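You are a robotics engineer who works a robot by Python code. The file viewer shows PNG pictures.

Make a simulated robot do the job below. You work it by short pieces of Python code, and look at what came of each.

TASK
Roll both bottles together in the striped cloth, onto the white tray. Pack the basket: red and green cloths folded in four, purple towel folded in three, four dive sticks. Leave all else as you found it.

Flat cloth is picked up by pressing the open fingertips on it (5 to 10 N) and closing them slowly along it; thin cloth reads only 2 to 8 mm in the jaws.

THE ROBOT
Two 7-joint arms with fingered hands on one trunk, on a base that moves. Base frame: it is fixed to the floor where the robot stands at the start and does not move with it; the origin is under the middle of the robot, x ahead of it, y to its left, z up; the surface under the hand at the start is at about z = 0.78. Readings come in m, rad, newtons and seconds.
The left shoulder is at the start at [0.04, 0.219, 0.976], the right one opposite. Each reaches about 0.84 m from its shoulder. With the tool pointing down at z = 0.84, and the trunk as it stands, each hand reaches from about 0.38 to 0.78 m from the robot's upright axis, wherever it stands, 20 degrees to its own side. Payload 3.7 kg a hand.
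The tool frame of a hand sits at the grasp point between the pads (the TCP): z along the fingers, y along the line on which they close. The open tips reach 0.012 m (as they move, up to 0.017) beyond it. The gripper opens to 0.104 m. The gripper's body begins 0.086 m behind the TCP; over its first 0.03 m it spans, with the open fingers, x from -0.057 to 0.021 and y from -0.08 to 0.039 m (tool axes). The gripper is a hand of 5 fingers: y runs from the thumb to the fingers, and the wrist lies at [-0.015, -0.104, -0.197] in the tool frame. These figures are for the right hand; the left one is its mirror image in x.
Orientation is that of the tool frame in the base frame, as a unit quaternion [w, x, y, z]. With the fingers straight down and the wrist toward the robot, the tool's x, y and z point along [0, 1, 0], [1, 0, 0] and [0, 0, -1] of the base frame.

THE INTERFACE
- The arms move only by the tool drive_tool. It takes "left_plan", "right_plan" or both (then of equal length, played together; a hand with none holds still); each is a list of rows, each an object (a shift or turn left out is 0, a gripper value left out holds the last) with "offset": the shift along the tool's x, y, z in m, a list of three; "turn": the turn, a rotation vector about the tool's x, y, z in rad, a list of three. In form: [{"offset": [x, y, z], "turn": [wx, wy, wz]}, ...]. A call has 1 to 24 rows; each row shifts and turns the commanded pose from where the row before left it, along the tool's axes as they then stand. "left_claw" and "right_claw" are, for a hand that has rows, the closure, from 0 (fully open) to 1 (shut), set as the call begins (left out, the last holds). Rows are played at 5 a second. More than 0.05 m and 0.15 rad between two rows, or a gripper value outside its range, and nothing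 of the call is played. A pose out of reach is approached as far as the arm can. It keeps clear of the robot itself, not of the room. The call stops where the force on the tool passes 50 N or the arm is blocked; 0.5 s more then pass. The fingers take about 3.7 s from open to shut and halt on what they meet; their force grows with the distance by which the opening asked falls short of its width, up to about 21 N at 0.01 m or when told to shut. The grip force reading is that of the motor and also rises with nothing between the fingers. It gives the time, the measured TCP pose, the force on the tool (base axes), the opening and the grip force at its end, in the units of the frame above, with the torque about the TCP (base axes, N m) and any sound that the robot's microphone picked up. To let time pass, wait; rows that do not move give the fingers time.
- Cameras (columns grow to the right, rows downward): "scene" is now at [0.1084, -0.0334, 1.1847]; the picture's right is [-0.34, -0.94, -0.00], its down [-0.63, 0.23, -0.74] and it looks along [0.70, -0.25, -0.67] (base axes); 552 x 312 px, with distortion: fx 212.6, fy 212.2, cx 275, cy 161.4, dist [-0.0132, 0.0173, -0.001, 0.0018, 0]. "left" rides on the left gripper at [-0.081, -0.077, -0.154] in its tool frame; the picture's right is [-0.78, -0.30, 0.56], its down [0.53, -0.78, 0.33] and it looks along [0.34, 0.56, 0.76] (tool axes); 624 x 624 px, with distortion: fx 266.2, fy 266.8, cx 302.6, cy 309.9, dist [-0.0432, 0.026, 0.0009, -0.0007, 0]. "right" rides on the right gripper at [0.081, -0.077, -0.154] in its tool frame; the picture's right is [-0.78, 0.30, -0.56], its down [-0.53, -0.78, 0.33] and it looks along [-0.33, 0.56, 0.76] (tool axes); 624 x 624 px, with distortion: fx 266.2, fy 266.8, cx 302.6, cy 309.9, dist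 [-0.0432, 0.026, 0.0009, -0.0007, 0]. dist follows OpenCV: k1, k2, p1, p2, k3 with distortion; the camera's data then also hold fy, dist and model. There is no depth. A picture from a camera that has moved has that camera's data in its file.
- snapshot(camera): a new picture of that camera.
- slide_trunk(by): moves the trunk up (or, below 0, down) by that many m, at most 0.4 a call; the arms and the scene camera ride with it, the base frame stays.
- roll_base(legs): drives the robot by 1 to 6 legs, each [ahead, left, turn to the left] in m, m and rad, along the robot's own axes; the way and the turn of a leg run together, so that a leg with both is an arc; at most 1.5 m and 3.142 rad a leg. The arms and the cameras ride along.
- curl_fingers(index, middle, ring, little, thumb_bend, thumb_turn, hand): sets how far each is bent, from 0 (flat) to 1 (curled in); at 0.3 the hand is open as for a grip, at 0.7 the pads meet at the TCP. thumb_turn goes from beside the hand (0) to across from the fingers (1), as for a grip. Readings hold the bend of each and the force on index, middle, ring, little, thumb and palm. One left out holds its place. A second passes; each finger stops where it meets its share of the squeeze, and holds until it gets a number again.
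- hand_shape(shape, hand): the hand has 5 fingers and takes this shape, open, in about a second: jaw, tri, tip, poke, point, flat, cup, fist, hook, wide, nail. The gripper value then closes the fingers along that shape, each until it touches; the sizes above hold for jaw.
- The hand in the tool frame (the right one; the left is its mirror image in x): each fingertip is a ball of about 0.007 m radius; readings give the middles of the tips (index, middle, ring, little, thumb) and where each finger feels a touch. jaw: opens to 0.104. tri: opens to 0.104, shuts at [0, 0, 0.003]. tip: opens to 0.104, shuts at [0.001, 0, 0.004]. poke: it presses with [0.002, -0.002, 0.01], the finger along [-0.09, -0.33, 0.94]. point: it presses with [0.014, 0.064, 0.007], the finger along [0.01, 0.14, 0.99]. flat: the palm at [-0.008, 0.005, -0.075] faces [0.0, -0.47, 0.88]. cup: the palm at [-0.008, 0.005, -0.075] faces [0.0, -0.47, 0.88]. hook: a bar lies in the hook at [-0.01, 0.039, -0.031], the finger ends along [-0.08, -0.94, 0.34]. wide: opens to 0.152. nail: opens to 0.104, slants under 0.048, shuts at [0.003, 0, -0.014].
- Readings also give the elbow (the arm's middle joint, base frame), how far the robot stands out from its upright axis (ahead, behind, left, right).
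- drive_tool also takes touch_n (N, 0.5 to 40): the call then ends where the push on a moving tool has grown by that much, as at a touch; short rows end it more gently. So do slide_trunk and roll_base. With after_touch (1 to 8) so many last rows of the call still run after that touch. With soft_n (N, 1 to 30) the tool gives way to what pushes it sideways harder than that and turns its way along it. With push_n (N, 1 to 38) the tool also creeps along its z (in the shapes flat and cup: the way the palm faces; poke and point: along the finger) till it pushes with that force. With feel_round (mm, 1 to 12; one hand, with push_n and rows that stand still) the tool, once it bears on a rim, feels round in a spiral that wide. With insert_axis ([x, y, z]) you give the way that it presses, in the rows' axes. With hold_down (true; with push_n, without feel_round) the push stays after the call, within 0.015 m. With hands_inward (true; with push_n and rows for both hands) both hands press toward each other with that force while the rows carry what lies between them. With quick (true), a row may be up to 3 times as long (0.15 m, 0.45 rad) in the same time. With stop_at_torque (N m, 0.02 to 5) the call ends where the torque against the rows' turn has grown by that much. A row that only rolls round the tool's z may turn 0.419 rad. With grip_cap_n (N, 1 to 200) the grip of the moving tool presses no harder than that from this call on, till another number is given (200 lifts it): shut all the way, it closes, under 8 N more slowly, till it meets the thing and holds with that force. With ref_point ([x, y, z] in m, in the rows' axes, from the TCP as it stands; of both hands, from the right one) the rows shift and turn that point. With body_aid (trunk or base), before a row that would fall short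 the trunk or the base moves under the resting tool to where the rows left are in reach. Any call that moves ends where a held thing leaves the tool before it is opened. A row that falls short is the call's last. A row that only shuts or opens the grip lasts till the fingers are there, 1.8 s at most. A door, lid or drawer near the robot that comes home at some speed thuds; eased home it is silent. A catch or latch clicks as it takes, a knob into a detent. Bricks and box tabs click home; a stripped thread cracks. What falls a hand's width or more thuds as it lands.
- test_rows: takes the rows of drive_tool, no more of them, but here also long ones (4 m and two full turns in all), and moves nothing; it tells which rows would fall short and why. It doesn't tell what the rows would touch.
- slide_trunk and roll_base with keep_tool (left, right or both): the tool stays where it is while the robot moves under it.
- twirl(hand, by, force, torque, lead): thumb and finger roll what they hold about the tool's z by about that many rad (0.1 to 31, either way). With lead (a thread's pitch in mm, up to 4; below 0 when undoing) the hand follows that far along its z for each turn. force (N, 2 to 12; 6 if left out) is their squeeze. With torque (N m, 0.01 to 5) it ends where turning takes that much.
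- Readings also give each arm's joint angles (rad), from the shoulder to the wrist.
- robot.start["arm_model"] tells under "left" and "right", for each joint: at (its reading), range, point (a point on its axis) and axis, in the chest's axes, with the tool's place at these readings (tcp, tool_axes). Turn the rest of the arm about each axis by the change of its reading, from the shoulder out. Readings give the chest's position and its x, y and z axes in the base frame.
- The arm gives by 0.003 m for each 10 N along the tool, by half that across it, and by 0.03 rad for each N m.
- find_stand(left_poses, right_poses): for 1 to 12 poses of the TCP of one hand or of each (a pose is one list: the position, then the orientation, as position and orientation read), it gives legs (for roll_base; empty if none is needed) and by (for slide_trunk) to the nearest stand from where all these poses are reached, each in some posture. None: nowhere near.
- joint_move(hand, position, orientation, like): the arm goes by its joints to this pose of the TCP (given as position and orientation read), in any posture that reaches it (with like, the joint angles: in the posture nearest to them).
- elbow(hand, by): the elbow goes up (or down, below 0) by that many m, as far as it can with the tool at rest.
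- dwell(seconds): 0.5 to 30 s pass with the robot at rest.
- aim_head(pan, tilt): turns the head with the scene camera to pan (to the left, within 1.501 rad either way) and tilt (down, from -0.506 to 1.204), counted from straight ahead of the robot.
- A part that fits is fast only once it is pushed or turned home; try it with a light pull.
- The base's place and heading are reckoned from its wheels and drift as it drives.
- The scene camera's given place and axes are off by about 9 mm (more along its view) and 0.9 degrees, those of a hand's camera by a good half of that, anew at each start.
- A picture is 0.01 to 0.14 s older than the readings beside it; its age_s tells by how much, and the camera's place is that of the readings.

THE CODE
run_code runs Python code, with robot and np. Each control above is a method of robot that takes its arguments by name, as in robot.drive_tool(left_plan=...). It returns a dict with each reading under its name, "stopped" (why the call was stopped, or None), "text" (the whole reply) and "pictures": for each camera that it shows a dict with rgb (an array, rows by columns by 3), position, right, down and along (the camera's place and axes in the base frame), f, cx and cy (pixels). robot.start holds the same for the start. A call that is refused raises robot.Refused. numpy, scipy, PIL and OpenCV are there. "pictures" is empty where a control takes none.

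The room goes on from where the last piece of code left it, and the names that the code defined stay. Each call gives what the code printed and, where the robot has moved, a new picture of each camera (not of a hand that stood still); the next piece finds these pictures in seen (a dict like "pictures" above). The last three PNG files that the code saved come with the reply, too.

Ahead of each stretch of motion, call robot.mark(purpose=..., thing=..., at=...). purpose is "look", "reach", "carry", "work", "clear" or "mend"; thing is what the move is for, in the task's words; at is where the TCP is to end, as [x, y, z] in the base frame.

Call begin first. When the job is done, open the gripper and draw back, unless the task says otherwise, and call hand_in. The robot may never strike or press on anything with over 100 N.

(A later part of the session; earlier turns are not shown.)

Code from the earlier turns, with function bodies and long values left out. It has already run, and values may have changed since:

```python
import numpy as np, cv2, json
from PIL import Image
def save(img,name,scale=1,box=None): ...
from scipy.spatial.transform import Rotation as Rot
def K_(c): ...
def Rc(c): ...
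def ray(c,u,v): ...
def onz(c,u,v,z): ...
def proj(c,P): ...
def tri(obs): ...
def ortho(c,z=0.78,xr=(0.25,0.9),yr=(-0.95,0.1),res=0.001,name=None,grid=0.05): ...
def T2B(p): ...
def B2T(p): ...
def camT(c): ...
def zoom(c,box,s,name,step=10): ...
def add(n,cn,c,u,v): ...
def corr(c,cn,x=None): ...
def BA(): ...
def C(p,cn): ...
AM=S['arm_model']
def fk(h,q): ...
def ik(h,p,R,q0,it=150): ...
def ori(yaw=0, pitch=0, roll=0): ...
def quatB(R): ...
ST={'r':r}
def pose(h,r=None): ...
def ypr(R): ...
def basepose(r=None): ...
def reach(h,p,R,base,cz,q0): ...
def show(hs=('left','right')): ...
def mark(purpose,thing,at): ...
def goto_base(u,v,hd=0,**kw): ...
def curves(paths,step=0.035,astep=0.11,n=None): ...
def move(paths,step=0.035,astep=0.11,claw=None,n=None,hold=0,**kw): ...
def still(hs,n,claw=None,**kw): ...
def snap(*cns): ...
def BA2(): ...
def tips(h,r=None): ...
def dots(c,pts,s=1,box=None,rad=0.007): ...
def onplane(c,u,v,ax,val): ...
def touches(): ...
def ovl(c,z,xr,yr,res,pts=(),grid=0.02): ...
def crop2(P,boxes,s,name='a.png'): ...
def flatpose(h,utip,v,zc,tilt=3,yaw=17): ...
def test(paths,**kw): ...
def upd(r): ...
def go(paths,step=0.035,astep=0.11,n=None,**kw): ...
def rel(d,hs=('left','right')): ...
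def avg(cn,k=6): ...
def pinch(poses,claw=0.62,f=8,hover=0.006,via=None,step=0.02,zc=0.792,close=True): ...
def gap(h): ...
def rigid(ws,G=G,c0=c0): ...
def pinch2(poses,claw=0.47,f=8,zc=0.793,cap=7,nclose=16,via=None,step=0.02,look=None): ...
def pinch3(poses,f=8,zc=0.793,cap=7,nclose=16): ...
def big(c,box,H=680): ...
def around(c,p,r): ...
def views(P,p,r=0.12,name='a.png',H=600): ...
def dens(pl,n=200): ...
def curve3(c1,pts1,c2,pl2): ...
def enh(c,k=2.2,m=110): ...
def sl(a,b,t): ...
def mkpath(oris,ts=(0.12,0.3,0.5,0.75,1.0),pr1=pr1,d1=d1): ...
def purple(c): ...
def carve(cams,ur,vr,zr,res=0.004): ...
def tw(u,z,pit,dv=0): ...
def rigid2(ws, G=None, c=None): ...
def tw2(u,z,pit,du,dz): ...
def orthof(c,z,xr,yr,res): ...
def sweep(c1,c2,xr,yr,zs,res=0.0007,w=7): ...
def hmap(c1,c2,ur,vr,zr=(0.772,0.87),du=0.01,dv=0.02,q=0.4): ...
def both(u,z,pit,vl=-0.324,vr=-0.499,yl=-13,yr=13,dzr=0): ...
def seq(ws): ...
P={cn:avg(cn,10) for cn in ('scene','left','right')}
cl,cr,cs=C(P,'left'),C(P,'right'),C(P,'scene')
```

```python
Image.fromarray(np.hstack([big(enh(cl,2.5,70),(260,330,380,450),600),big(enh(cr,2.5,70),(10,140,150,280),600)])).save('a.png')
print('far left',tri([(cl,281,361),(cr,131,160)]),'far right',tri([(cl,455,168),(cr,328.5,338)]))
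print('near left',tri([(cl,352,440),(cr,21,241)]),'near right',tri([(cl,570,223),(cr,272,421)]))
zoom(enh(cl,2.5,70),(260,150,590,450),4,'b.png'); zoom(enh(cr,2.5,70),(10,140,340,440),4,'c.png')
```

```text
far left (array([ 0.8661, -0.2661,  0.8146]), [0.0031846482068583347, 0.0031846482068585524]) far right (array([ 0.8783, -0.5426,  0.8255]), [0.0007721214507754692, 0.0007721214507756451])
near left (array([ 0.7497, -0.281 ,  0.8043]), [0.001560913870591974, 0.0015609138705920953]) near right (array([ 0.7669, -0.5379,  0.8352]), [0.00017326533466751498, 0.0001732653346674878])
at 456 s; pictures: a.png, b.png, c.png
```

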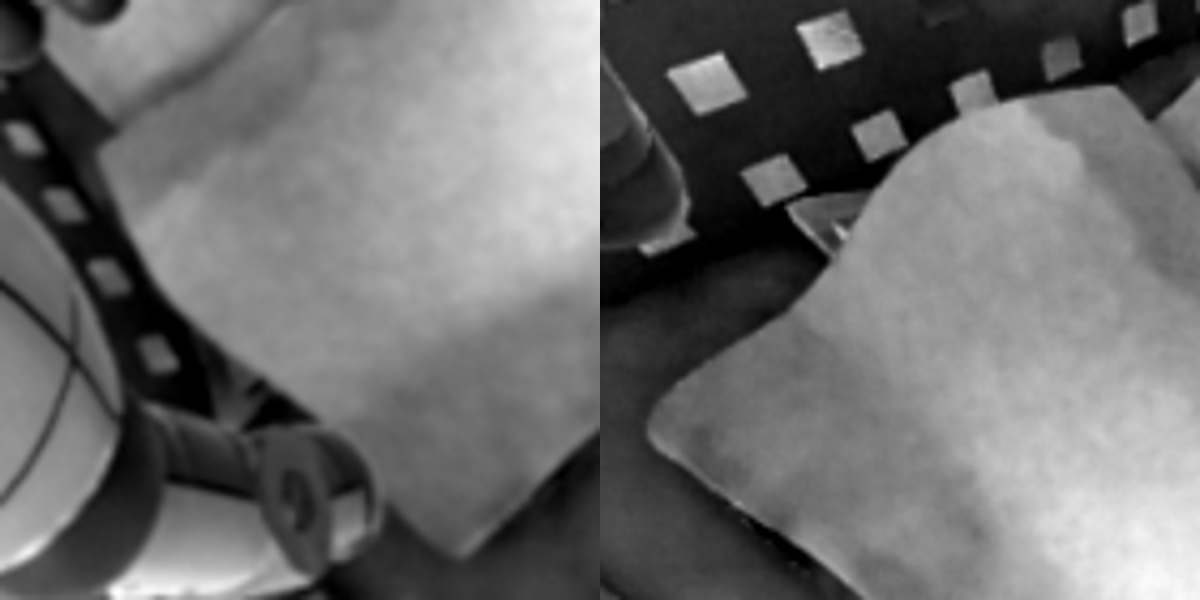

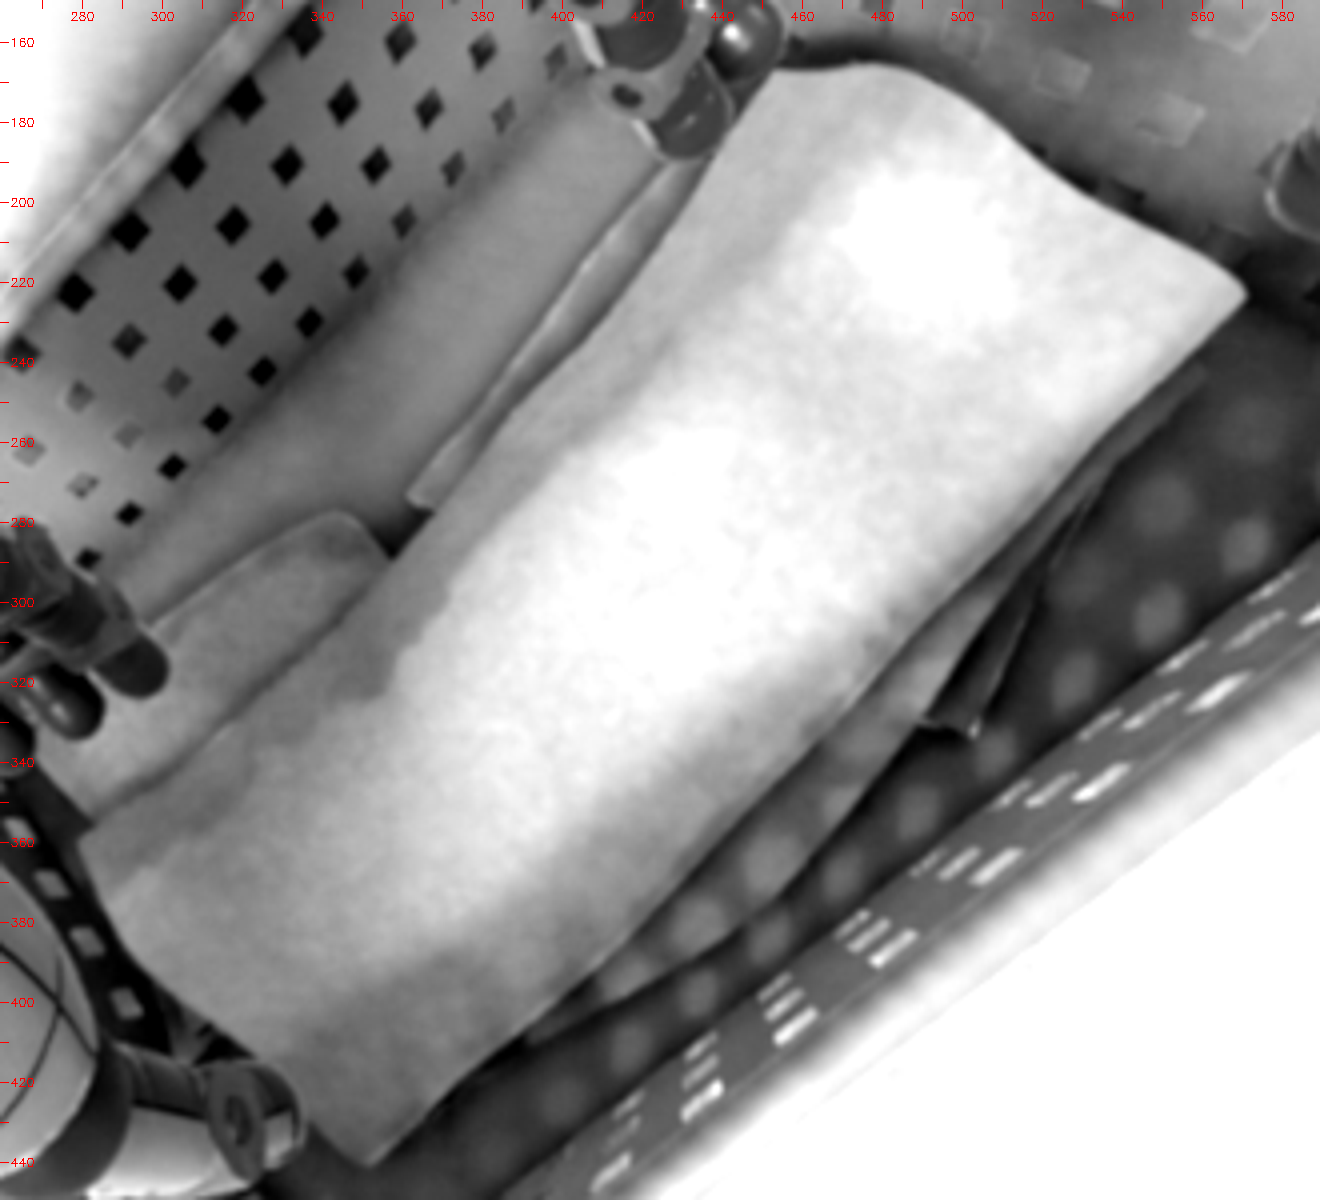

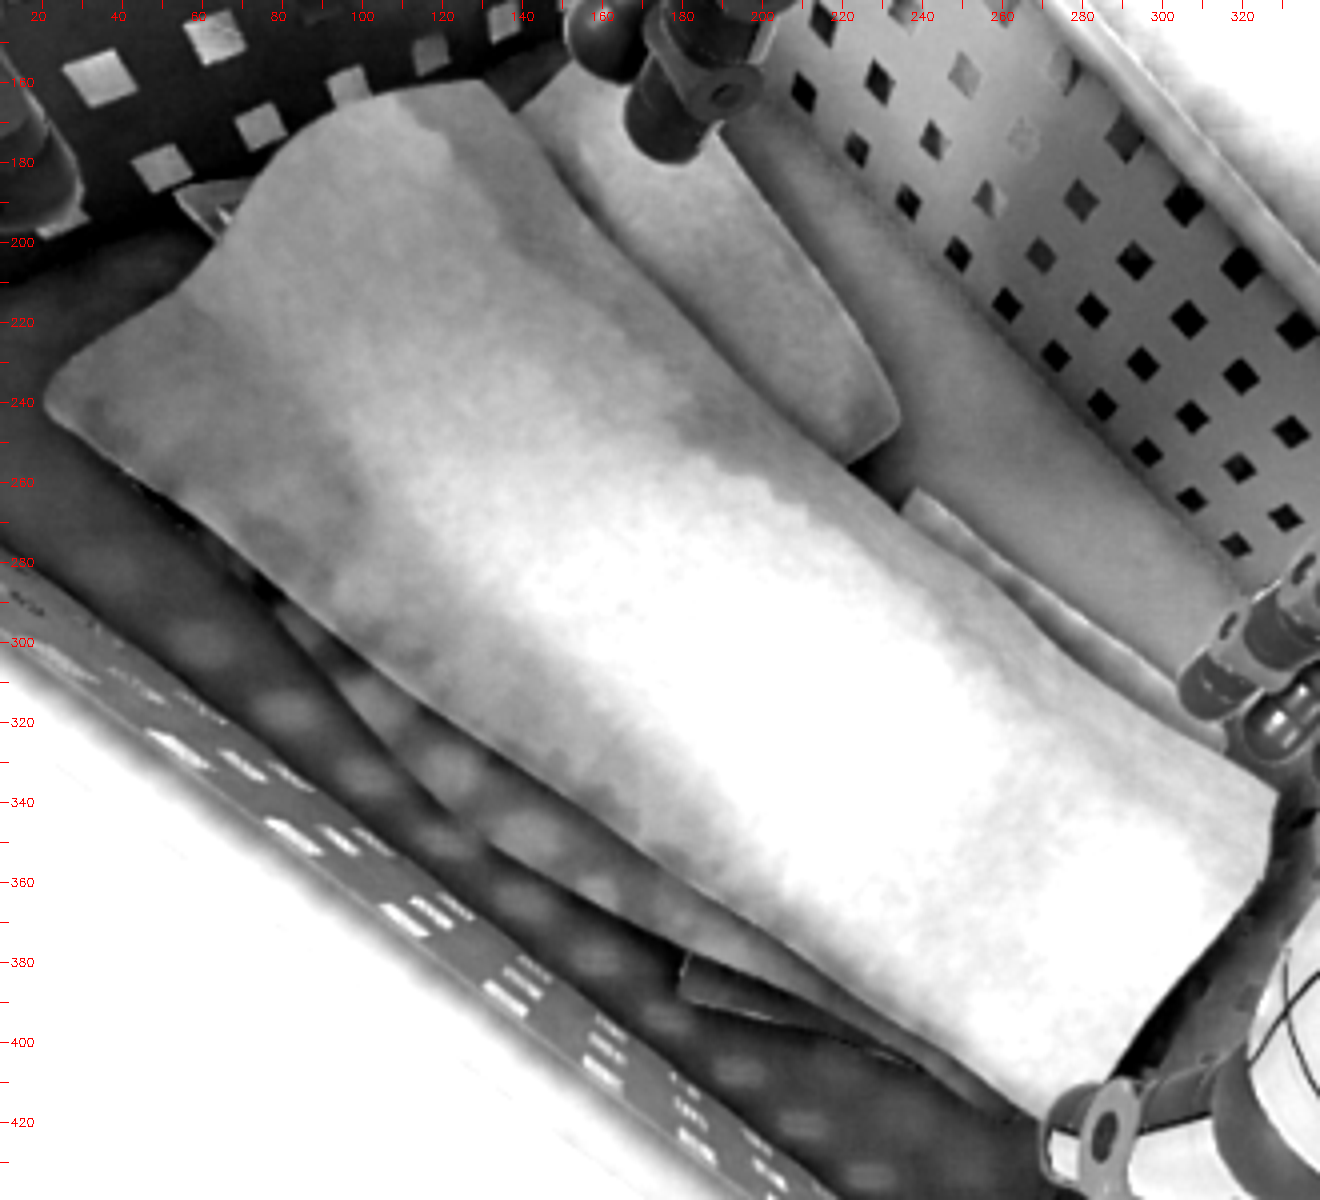

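```python
mark('mend','purple towel',[0.798,-0.499,0.845])
go(seq([both(0.835,0.885,2,dzr=0.003),both(0.847,0.855,5,dzr=0.003),both(0.847,0.836,5,dzr=0.003)]),step=[0.022,0.014,0.008],claw=0.52)
show()
go(seq([both(0.822,0.839,-3,dzr=0.003),both(0.797,0.843,-11,dzr=0.003)]),step=0.007,astep=0.05)
show()
P1=snap('left','right')
go(seq([both(0.80,0.872,-10),both(0.80,0.915,-8)]),step=[0.012,0.02])
P={cn:avg(cn,10) for cn in ('scene','left','right')}
cl,cr,cs=C(P,'left'),C(P,'right'),C(P,'scene')
Image.fromarray(np.hstack([ovl(c,0.815,(0.70,0.98),(-0.60,-0.22),0.0005) for c in (cl,cr)])).save('b.png')
Image.fromarray(np.hstack([ovl(C(P1,h),0.815,(0.70,0.98),(-0.60,-0.22),0.0005) for h in ('left','right')])).save('a.png')
hmap(cl,cr,(0.74,0.90),(-0.52,-0.30))
```

```text
left [ 0.8476 -0.3237  0.8364] [-13.2   5.    1. ] F [0.7 0.  0.6] w 0.0495 g 0.1 ff [0.1, 0.0, 0.1, 0.0, 0.0, 0.0] q [1.443, -0.084, -1.463, 0.511, 0.953, -0.908, 0.681] el [ 0.5  -0.1   1.04]
right [ 0.8461 -0.4988  0.8395] [13.4  5.1 -1. ] F [ 0.3 -0.5 -0.2] w 0.0493 g 0.0 ff [0.1, 0.0, 0.0, 0.1, 0.0, 0.1] q [1.442, 0.206, -1.365, 0.419, 1.506, -0.803, -0.253] el [ 0.43 -0.53  1.05]
base [ 0.1272 -0.2185 -8.9379] chest z 1.0828 t 459.1 out [0.82, 0.39, 0.28, 0.33]
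left [ 0.7978 -0.3238  0.8428] [-13.  -10.7  -2.3] F [0.4 0.1 0.2] w 0.0495 g 0.2 ff [0.1, 0.0, 0.0, 0.0, 0.1, 0.0] q [1.48, -0.126, -1.344, 0.433, 1.126, -1.162, 0.529] el [ 0.5  -0.11  1.06]
right [ 0.7984 -0.4985  0.846 ] [ 13.2 -10.7   2.5] F [-0.1 -0.1 -0.2] w 0.0495 g 0.1 ff [0.0, 0.0, 0.0, 0.0, 0.1, 0.0] q [1.522, 0.07, -1.339, 0.14, 1.529, -1.127, -0.346] el [ 0.45 -0.49  1.07]
base [ 0.1272 -0.2186 -8.9379] chest z 1.0817 t 461.6 out [0.78, 0.39, 0.28, 0.29]
      -0.30 -0.32 -0.34 -0.36 -0.38 -0.40 -0.42 -0.44 -0.46 -0.48 -0.50 -0.52
0.900    83     .     .    60    62     9    60    61    20    25    20     .
0.890     .     .     .     .    15    13    29    35    37    36    28     .
0.880     .     .    26     .     .    16    42    45    45    43    32     .
0.870     .     .     .     .     .    27    53    52    54    61    38    -4
0.860     .     .     .     .     .    40    57    59    59    56    44    26
0.850     .     .    72    72    56    59    66    71    71    66    49    46
0.840     .     .    84    91    76    73    76    85    82    51    56    60
0.830     .     .    90     .    93    87    90    48    93    54    57    61
0.820     .     .    93     .    89    93    51    46    52    55    55    61
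0.810     .     .     .     .     .     .     .    45    51    50    48    48
0.800     .     .     .     .     .     .    36    43    43    48    44    45
0.790    83     .     .     .    36     .    35    42    40    45    43    46
0.780    84     .     .     .    39     .    31    34    40    42    42    45
0.770     .     .     .     .    24     .     .    28    41    46    39    50
0.760    93     .     .     .     .     .    60    67    66    90    93    61
0.750     .    68    77     .    70    60    60    52    44    19    93    16
0.740    91    68    93     .     .    93    58    37     9    17    17    15
at 463 s; pictures: scene, right, left, b.png, a.png
```

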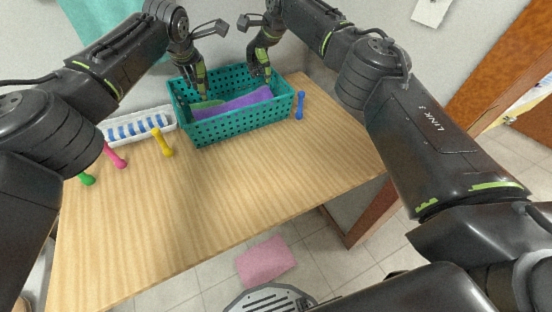

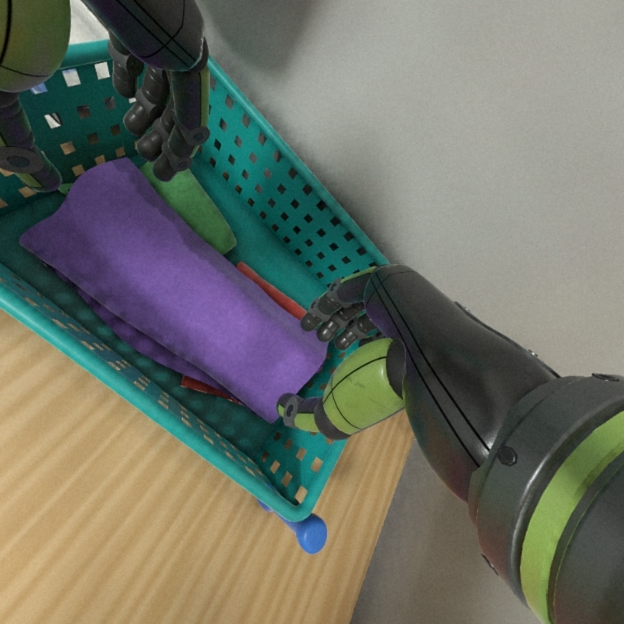

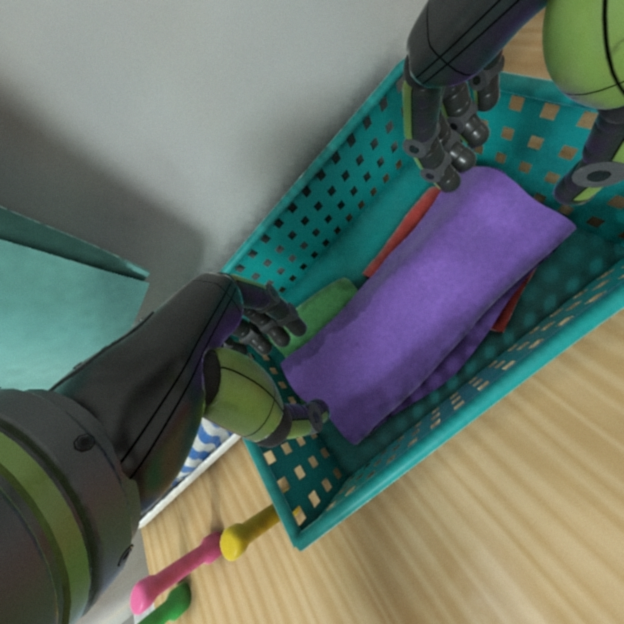

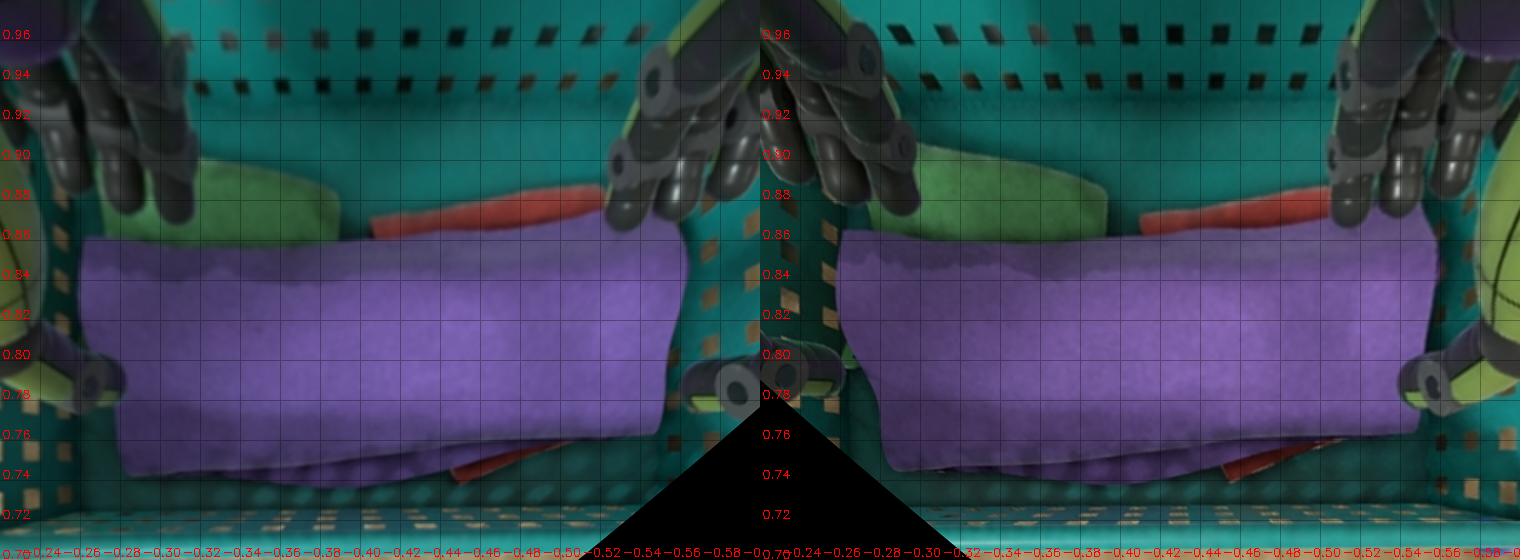

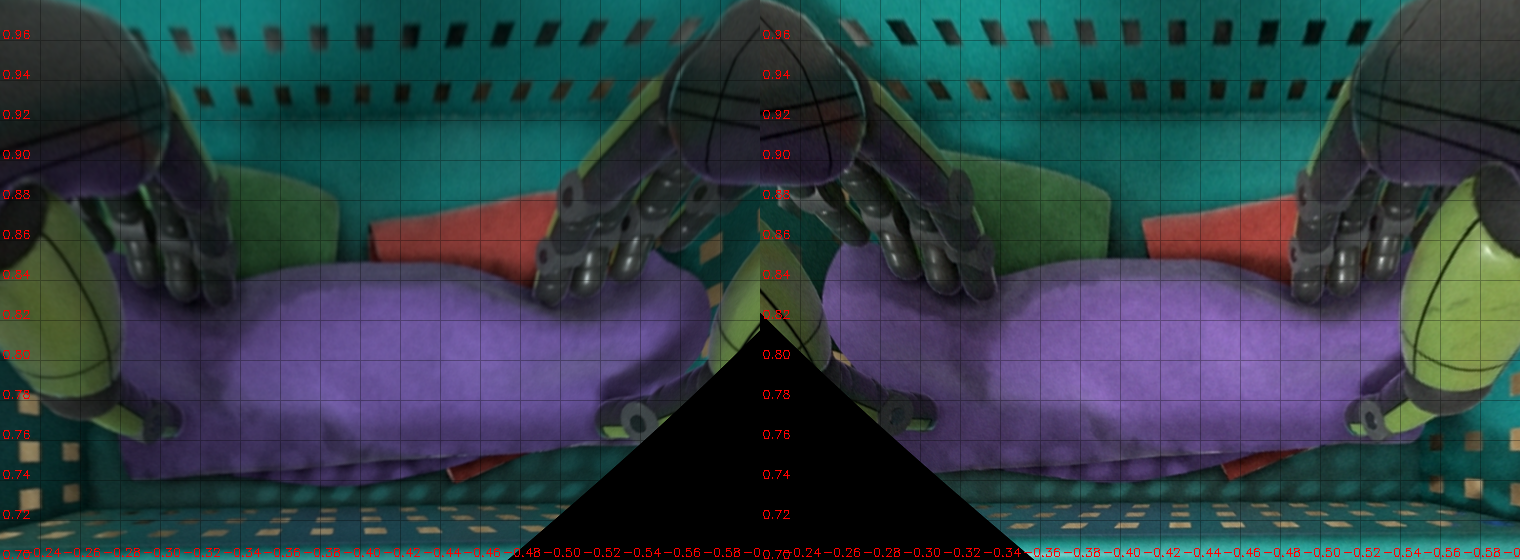

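```python
P={cn:avg(cn,4) for cn in ('scene','left','right')}
save(P['scene']['rgb'],'a.png',scale=2.5)
Image.fromarray(np.hstack([P['left']['rgb'],P['right']['rgb']]).astype(np.uint8)).save('b.png')
show()
```

```text
left [ 0.7995 -0.3241  0.915 ] [-13.3  -7.8  -1.7] F [1.  0.2 0.2] w 0.0495 g 0.0 ff [0.1, 0.1, 0.0, 0.0, 0.1, 0.1] q [1.602, -0.065, -1.396, 0.569, 1.189, -1.239, 0.588] el [ 0.5  -0.09  1.09]
right [ 0.7982 -0.4994  0.9151] [13.1 -8.   1.9] F [-0.1  0.2  0. ] w 0.0495 g 0.1 ff [0.0, 0.0, 0.1, 0.1, 0.0, 0.0] q [1.618, 0.236, -1.445, 0.476, 1.571, -1.173, -0.148] el [ 0.43 -0.54  1.1 ]
base [ 0.1272 -0.2185 -8.9379] chest z 1.081 t 463.2 out [0.78, 0.39, 0.28, 0.34]
at 463 s; pictures: a.png, b.png
```

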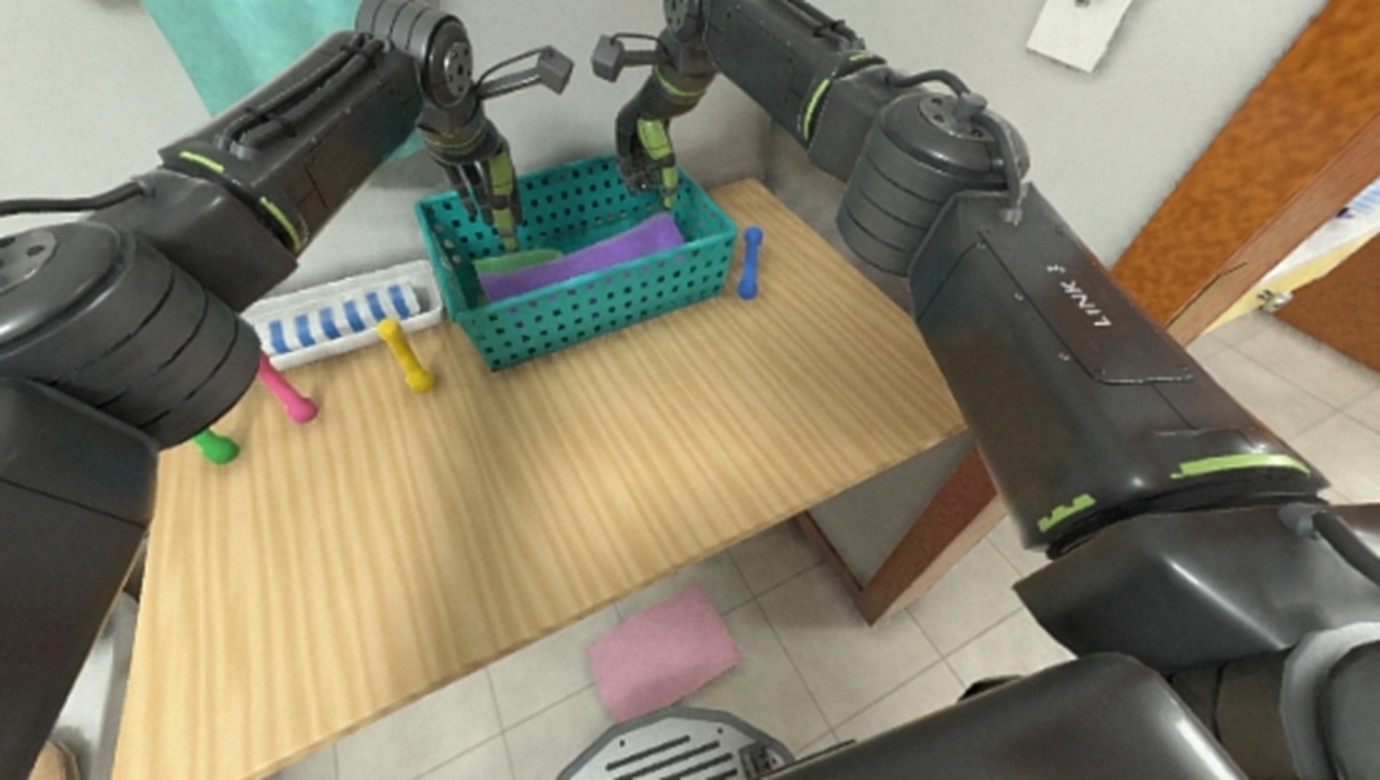

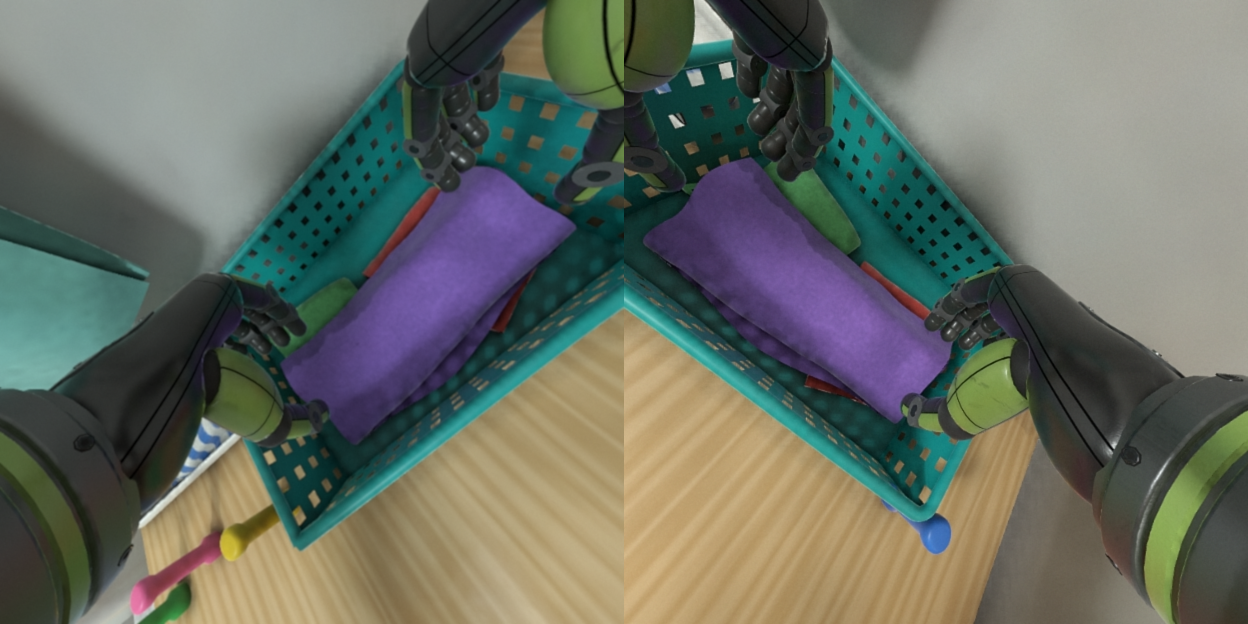

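```python
STK={'green':(0.732,0.052),'pink':(0.755,-0.029),'yellow':(0.738,-0.161),'blue':(0.711,-0.6035)}
def drawsticks(c,box,s,S=STK):
    im=np.array(Image.fromarray(np.asarray(c['rgb']).astype(np.uint8)).crop(box).resize(((box[2]-box[0])*s,(box[3]-box[1])*s),Image.BICUBIC))
    for k,(u,v) in S.items():
        for z in (0.789,0.871):
            p=np.array([u,v,z]); uv=proj(c,[p])[0]
            if uv[0]<-500: continue
            d=p-c['position']; d/=np.linalg.norm(d); e1=np.cross(d,[0,0,1]); e1/=np.linalg.norm(e1); e2=np.cross(d,e1)
            ring=proj(c,[p+0.013*(np.cos(a)*e1+np.sin(a)*e2) for a in np.linspace(0,2*np.pi,24)])
            cv2.polylines(im,[((ring-np.array(box[:2])+0.5)*s).astype(np.int32)],True,(255,255,255),1)
    return im
a=drawsticks(C(P,'scene'),(60,115,190,195),8); b=drawsticks(C(P,'scene'),(275,70,335,150),8)
Image.fromarray(np.hstack([a,b])).save('a.png')
a=drawsticks(C(P,'left'),(120,494,320,624),5); b=drawsticks(C(P,'right'),(240,460,350,590),5)
Image.fromarray(np.hstack([a,b])).save('b.png')
print(AM['left']['range'],AM['right']['range'])
```

```text
[[-1.15192, 2.96706], [-0.40143, 2.56563], [-2.56563, 2.56563], [0.03491, 2.51327], [-2.86234, 2.86234], [-2.00713, 2.00713], [-3.00197, 3.00197]] [[-1.15192, 2.96706], [-0.40143, 2.56563], [-2.56563, 2.56563], [0.03491, 2.51327], [-2.86234, 2.86234], [-2.00713, 2.00713], [-3.00197, 3.00197]]
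at 463 s; pictures: a.png, b.png
```

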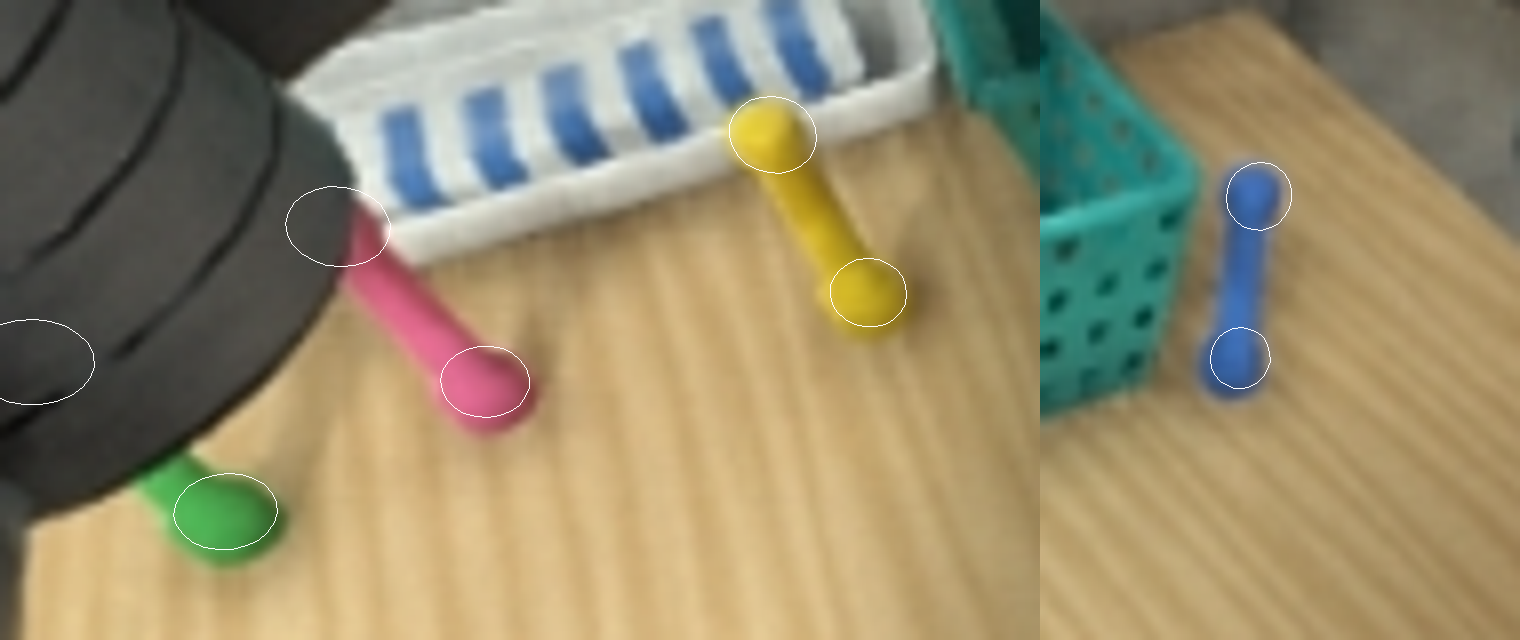

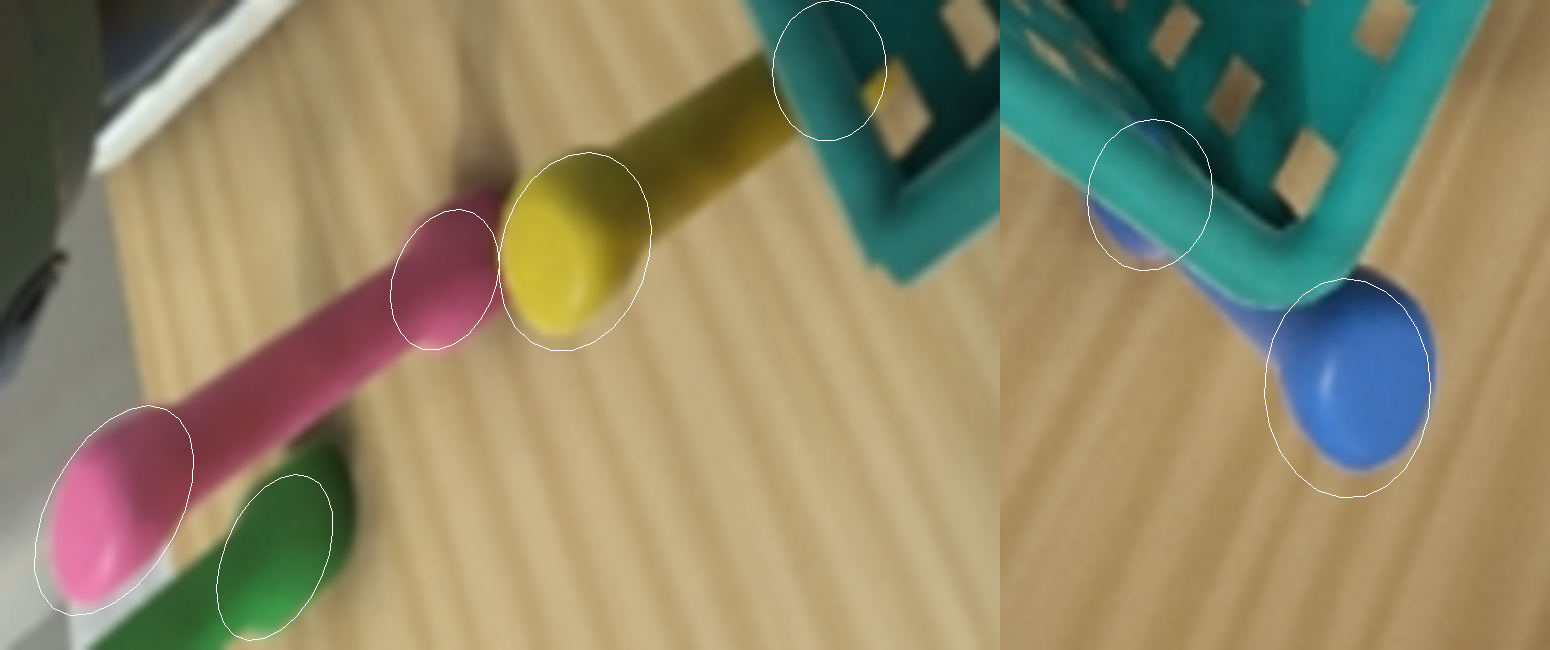

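```python
STK={'green':(0.734,0.052),'pink':(0.756,-0.029),'yellow':(0.738,-0.160),'blue':(0.713,-0.6035)}
def hand_sph(h,w):
    S=[]
    def seg(a,b,r0,r1,n=4):
        for t in np.linspace(0,1,n): S.append((*(np.array(a)*(1-t)+np.array(b)*t),r0*(1-t)+r1*t))
    o=w/2+0.007
    for x,xk,zt in ((0.006,0.011,0.004),(-0.011,-0.009,0.004),(-0.027,-0.028,0.0),(-0.042,-0.047,-0.014)):
        pip=((x+xk)/2,0.040+w*0.30,-0.035+zt*0.3)
        seg((x,o,zt),pip,0.008,0.010); seg(pip,(xk,0.038,-0.078),0.010,0.013)
    seg((0,-o,0.003),(0.003,-0.036-w*0.3,-0.022),0.008,0.012); seg((0.003,-0.036-w*0.3,-0.022),(0.004,-0.060,-0.062),0.012,0.020); seg((0.004,-0.060,-0.062),(0.0,-0.058,-0.10),0.020,0.022)
    for x in (0.002,-0.018,-0.038):
        seg((x,0.025,-0.092),(x*0.6-0.006,-0.062,-0.125),0.018,0.022,5)
    seg((-0.015,-0.062,-0.13),(-0.015,-0.104,-0.197),0.036,0.052)
    seg((0.03,-0.085,-0.16),(0.081,-0.077,-0.154),0.012,0.024,3)
    S=np.array(S)
    if h=='left': S[:,0]*=-1
    return S
def segd(Pn,a,b):
    a=np.array(a,float);b=np.array(b,float); t=np.clip((Pn-a)@(b-a)/((b-a)@(b-a)),0,1); return np.linalg.norm(Pn-a-t[:,None]*(b-a),axis=1)
RIM=[(0.714,-0.232),(0.954,-0.232),(0.954,-0.576),(0.714,-0.576)]; FLO=[(0.726,-0.244),(0.946,-0.244),(0.946,-0.566),(0.726,-0.566)]
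def envd(Pn,sticks):
    D={}
    d=np.full(len(Pn),9.)
    for t in np.linspace(0,1,12):
        q=[(*(np.array(a)*t+np.array(b)*(1-t)),0.78+t*0.108) for a,b in zip(RIM,FLO)]
        for i in range(4): d=np.minimum(d,segd(Pn,q[i],q[(i+1)%4])-(0.005 if t==1 else 0.002))
    D['basket']=d
    D['table']=np.where((Pn[:,0]>0.36)&(Pn[:,1]<0.14),Pn[:,2]-0.776,9)
    D['back']=0.985-Pn[:,0]
    D['rwall']=np.where(Pn[:,0]>0.42,Pn[:,1]+0.805,np.hypot(np.maximum(0.33-Pn[:,0],0),np.maximum(Pn[:,1]+0.775,0)))
    D['teal']=np.linalg.norm(np.maximum(0,np.stack([0.905-Pn[:,0],np.abs(Pn[:,1]+0.197)-0.105,0.975-Pn[:,2]],1)),axis=1)
    D['tray']=np.linalg.norm(np.maximum(0,np.stack([0.84-Pn[:,0],np.abs(Pn[:,1]+0.052)-0.158,Pn[:,2]-0.83],1)),axis=1)
    for k in sticks: D[k]=segd(Pn,(*STK[k],0.785),(*STK[k],0.872))-0.012
    return D
def clear(h,p,R,w,sticks,arm=None):
    S=hand_sph(h,w); Pn=np.array(p)+S[:,:3]@R.T; r=S[:,3]
    if arm is not None:
        el,wr=arm; A=np.array([el*(1-t)+wr*t for t in np.linspace(0,1,6)]); Pn=np.vstack([Pn,A]); r=np.r_[r,np.linspace(0.065,0.05,6)]
    D={k:(v-r).min() for k,v in envd(Pn,sticks).items()}; k=min(D,key=D.get); return k,round(D[k],3)
b=basepose(); cz=1.081
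Q0={h:np.array(ST['r'][h+'_joint angles']) for h in ('left','right')}
print('place')
for h,sg in (('left',1),('right',-1)):
  for (u,v) in (((0.825,-0.34),(0.825,-0.47),(0.885,-0.34),(0.885,-0.46)) if h=='left' else ((0.825,-0.47),(0.885,-0.47))):
    for yaw in (-30,0) if h=='left' else (0,15):
      for pit in (0,10,20):
        out=[]
        for rl in (10,25,40):
            R=ori(yaw,pit,sg*rl); p=(u,v,0.83 if u<0.85 else 0.812)
            q,e,el,wr=reach(h,p,R,b,cz,Q0[h]); out.append((round(e,3),clear(h,p,R,0.04,[],(el,wr))))
        print(h,u,v,yaw,pit,out)
```

```text
place
left 0.825 -0.34 -30 0 [(np.float64(0.0), ('basket', np.float64(0.027))), (np.float64(0.0), ('basket', np.float64(0.018))), (np.float64(0.006), ('basket', np.float64(0.006)))]
left 0.825 -0.34 -30 10 [(np.float64(0.0), ('basket', np.float64(0.016))), (np.float64(0.0), ('basket', np.float64(0.005))), (np.float64(0.0), ('basket', np.float64(-0.008)))]
left 0.825 -0.34 -30 20 [(np.float64(0.0), ('basket', np.float64(0.003))), (np.float64(0.0), ('basket', np.float64(-0.01))), (np.float64(0.0), ('basket', np.float64(-0.016)))]
left 0.825 -0.34 0 0 [(np.float64(0.017), ('basket', np.float64(0.026))), (np.float64(0.056), ('basket', np.float64(0.026))), (np.float64(0.103), ('basket', np.float64(0.006)))]
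left 0.825 -0.34 0 10 [(np.float64(0.0), ('basket', np.float64(0.014))), (np.float64(0.026), ('basket', np.float64(0.008))), (np.float64(0.081), ('basket', np.float64(-0.004)))]
left 0.825 -0.34 0 20 [(np.float64(0.0), ('basket', np.float64(0.0))), (np.float64(0.014), ('basket', np.float64(-0.014))), (np.float64(0.049), ('basket', np.float64(-0.014)))]
left 0.825 -0.47 -30 0 [(np.float64(0.084), ('basket', np.float64(0.027))), (np.float64(0.117), ('basket', np.float64(0.018))), (np.float64(0.156), ('basket', np.float64(0.006)))]
left 0.825 -0.47 -30 10 [(np.float64(0.036), ('basket', np.float64(0.016))), (np.float64(0.052), ('basket', np.float64(0.005))), (np.float64(0.074), ('basket', np.float64(-0.008)))]
left 0.825 -0.47 -30 20 [(np.float64(0.016), ('basket', np.float64(0.003))), (np.float64(0.035), ('basket', np.float64(-0.01))), (np.float64(0.062), ('basket', np.float64(-0.016)))]
left 0.825 -0.47 0 0 [(np.float64(0.14), ('basket', np.float64(0.026))), (np.float64(0.194), ('basket', np.float64(0.026))), (np.float64(0.243), ('basket', np.float64(0.019)))]
left 0.825 -0.47 0 10 [(np.float64(0.126), ('basket', np.float64(0.014))), (np.float64(0.189), ('basket', np.float64(0.014))), (np.float64(0.243), ('basket', np.float64(0.009)))]
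left 0.825 -0.47 0 20 [(np.float64(0.064), ('basket', np.float64(0.0))), (np.float64(0.101), ('basket', np.float64(-0.002))), (np.float64(0.139), ('basket', np.float64(-0.013)))]
left 0.885 -0.34 -30 0 [(np.float64(0.049), ('basket', np.float64(-0.009))), (np.float64(0.05), ('basket', np.float64(-0.001))), (np.float64(0.059), ('basket', np.float64(-0.003)))]
left 0.885 -0.34 -30 10 [(np.float64(0.024), ('basket', np.float64(-0.0))), (np.float64(0.021), ('basket', np.float64(-0.004))), (np.float64(0.036), ('basket', np.float64(-0.013)))]
left 0.885 -0.34 -30 20 [(np.float64(0.0), ('basket', np.float64(0.002))), (np.float64(0.001), ('basket', np.float64(-0.02))), (np.float64(0.016), ('basket', np.float64(-0.023)))]
left 0.885 -0.34 0 0 [(np.float64(0.067), ('basket', np.float64(0.002))), (np.float64(0.093), ('basket', np.float64(0.001))), (np.float64(0.129), ('basket', np.float64(0.001)))]
left 0.885 -0.34 0 10 [(np.float64(0.047), ('basket', np.float64(0.009))), (np.float64(0.081), ('basket', np.float64(0.008))), (np.float64(0.123), ('basket', np.float64(0.006)))]
left 0.885 -0.34 0 20 [(np.float64(0.043), ('basket', np.float64(0.012))), (np.float64(0.053), ('basket', np.float64(0.005))), (np.float64(0.119), ('basket', np.float64(-0.014)))]
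left 0.885 -0.46 -30 0 [(np.float64(0.114), ('basket', np.float64(-0.009))), (np.float64(0.139), ('basket', np.float64(-0.001))), (np.float64(0.173), ('basket', np.float64(-0.012)))]
left 0.885 -0.46 -30 10 [(np.float64(0.09), ('basket', np.float64(-0.0))), (np.float64(0.119), ('basket', np.float64(-0.004))), (np.float64(0.158), ('basket', np.float64(-0.013)))]
left 0.885 -0.46 -30 20 [(np.float64(0.058), ('basket', np.float64(0.002))), (np.float64(0.092), ('basket', np.float64(-0.02))), (np.float64(0.144), ('basket', np.float64(-0.023)))]
left 0.885 -0.46 0 0 [(np.float64(0.153), ('basket', np.float64(0.002))), (np.float64(0.198), ('basket', np.float64(0.001))), (np.float64(0.243), ('basket', np.float64(0.001)))]
left 0.885 -0.46 0 10 [(np.float64(0.147), ('basket', np.float64(0.009))), (np.float64(0.196), ('basket', np.float64(-0.002))), (np.float64(0.243), ('basket', np.float64(-0.002)))]
left 0.885 -0.46 0 20 [(np.float64(0.143), ('basket', np.float64(-0.0))), (np.float64(0.195), ('basket', np.float64(-0.015))), (np.float64(0.243), ('basket', np.float64(-0.02)))]
right 0.825 -0.47 0 0 [(np.float64(0.0), ('basket', np.float64(0.026))), (np.float64(0.0), ('basket', np.float64(0.026))), (np.float64(0.0), ('basket', np.float64(0.006)))]
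right 0.825 -0.47 0 10 [(np.float64(0.0), ('basket', np.float64(0.014))), (np.float64(0.0), ('basket', np.float64(0.008))), (np.float64(0.0), ('basket', np.float64(-0.004)))]
right 0.825 -0.47 0 20 [(np.float64(0.0), ('basket', np.float64(0.0))), (np.float64(0.0), ('basket', np.float64(-0.014))), (np.float64(0.0), ('basket', np.float64(-0.014)))]
right 0.825 -0.47 15 0 [(np.float64(0.0), ('basket', np.float64(0.024))), (np.float64(0.0), ('basket', np.float64(0.018))), (np.float64(0.0), ('basket', np.float64(-0.02)))]
right 0.825 -0.47 15 10 [(np.float64(0.0), ('basket', np.float64(0.013))), (np.float64(0.0), ('basket', np.float64(0.007))), (np.float64(0.0), ('basket', np.float64(-0.013)))]
right 0.825 -0.47 15 20 [(np.float64(0.0), ('basket', np.float64(-0.001))), (np.float64(0.0), ('basket', np.float64(-0.008))), (np.float64(0.0), ('basket', np.float64(-0.018)))]
right 0.885 -0.47 0 0 [(np.float64(0.042), ('basket', np.float64(0.002))), (np.float64(0.044), ('basket', np.float64(0.001))), (np.float64(0.049), ('basket', np.float64(0.001)))]
right 0.885 -0.47 0 10 [(np.float64(0.011), ('basket', np.float64(0.009))), (np.float64(0.016), ('basket', np.float64(0.008))), (np.float64(0.029), ('basket', np.float64(-0.001)))]
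right 0.885 -0.47 0 20 [(np.float64(0.0), ('basket', np.float64(0.012))), (np.float64(0.0), ('basket', np.float64(0.005))), (np.float64(0.013), ('basket', np.float64(-0.017)))]
right 0.885 -0.47 15 0 [(np.float64(0.042), ('basket', np.float64(-0.005))), (np.float64(0.026), ('basket', np.float64(-0.001))), (np.float64(0.049), ('basket', np.float64(0.003)))]
right 0.885 -0.47 15 10 [(np.float64(0.012), ('basket', np.float64(0.004))), (np.float64(0.002), ('basket', np.float64(0.01))), (np.float64(0.001), ('basket', np.float64(0.009)))]
right 0.885 -0.47 15 20 [(np.float64(0.0), ('basket', np.float64(0.01))), (np.float64(0.0), ('basket', np.float64(0.0))), (np.float64(0.0), ('basket', np.float64(-0.019)))]
at 463 s; pictures: none, as the robot has not moved
```

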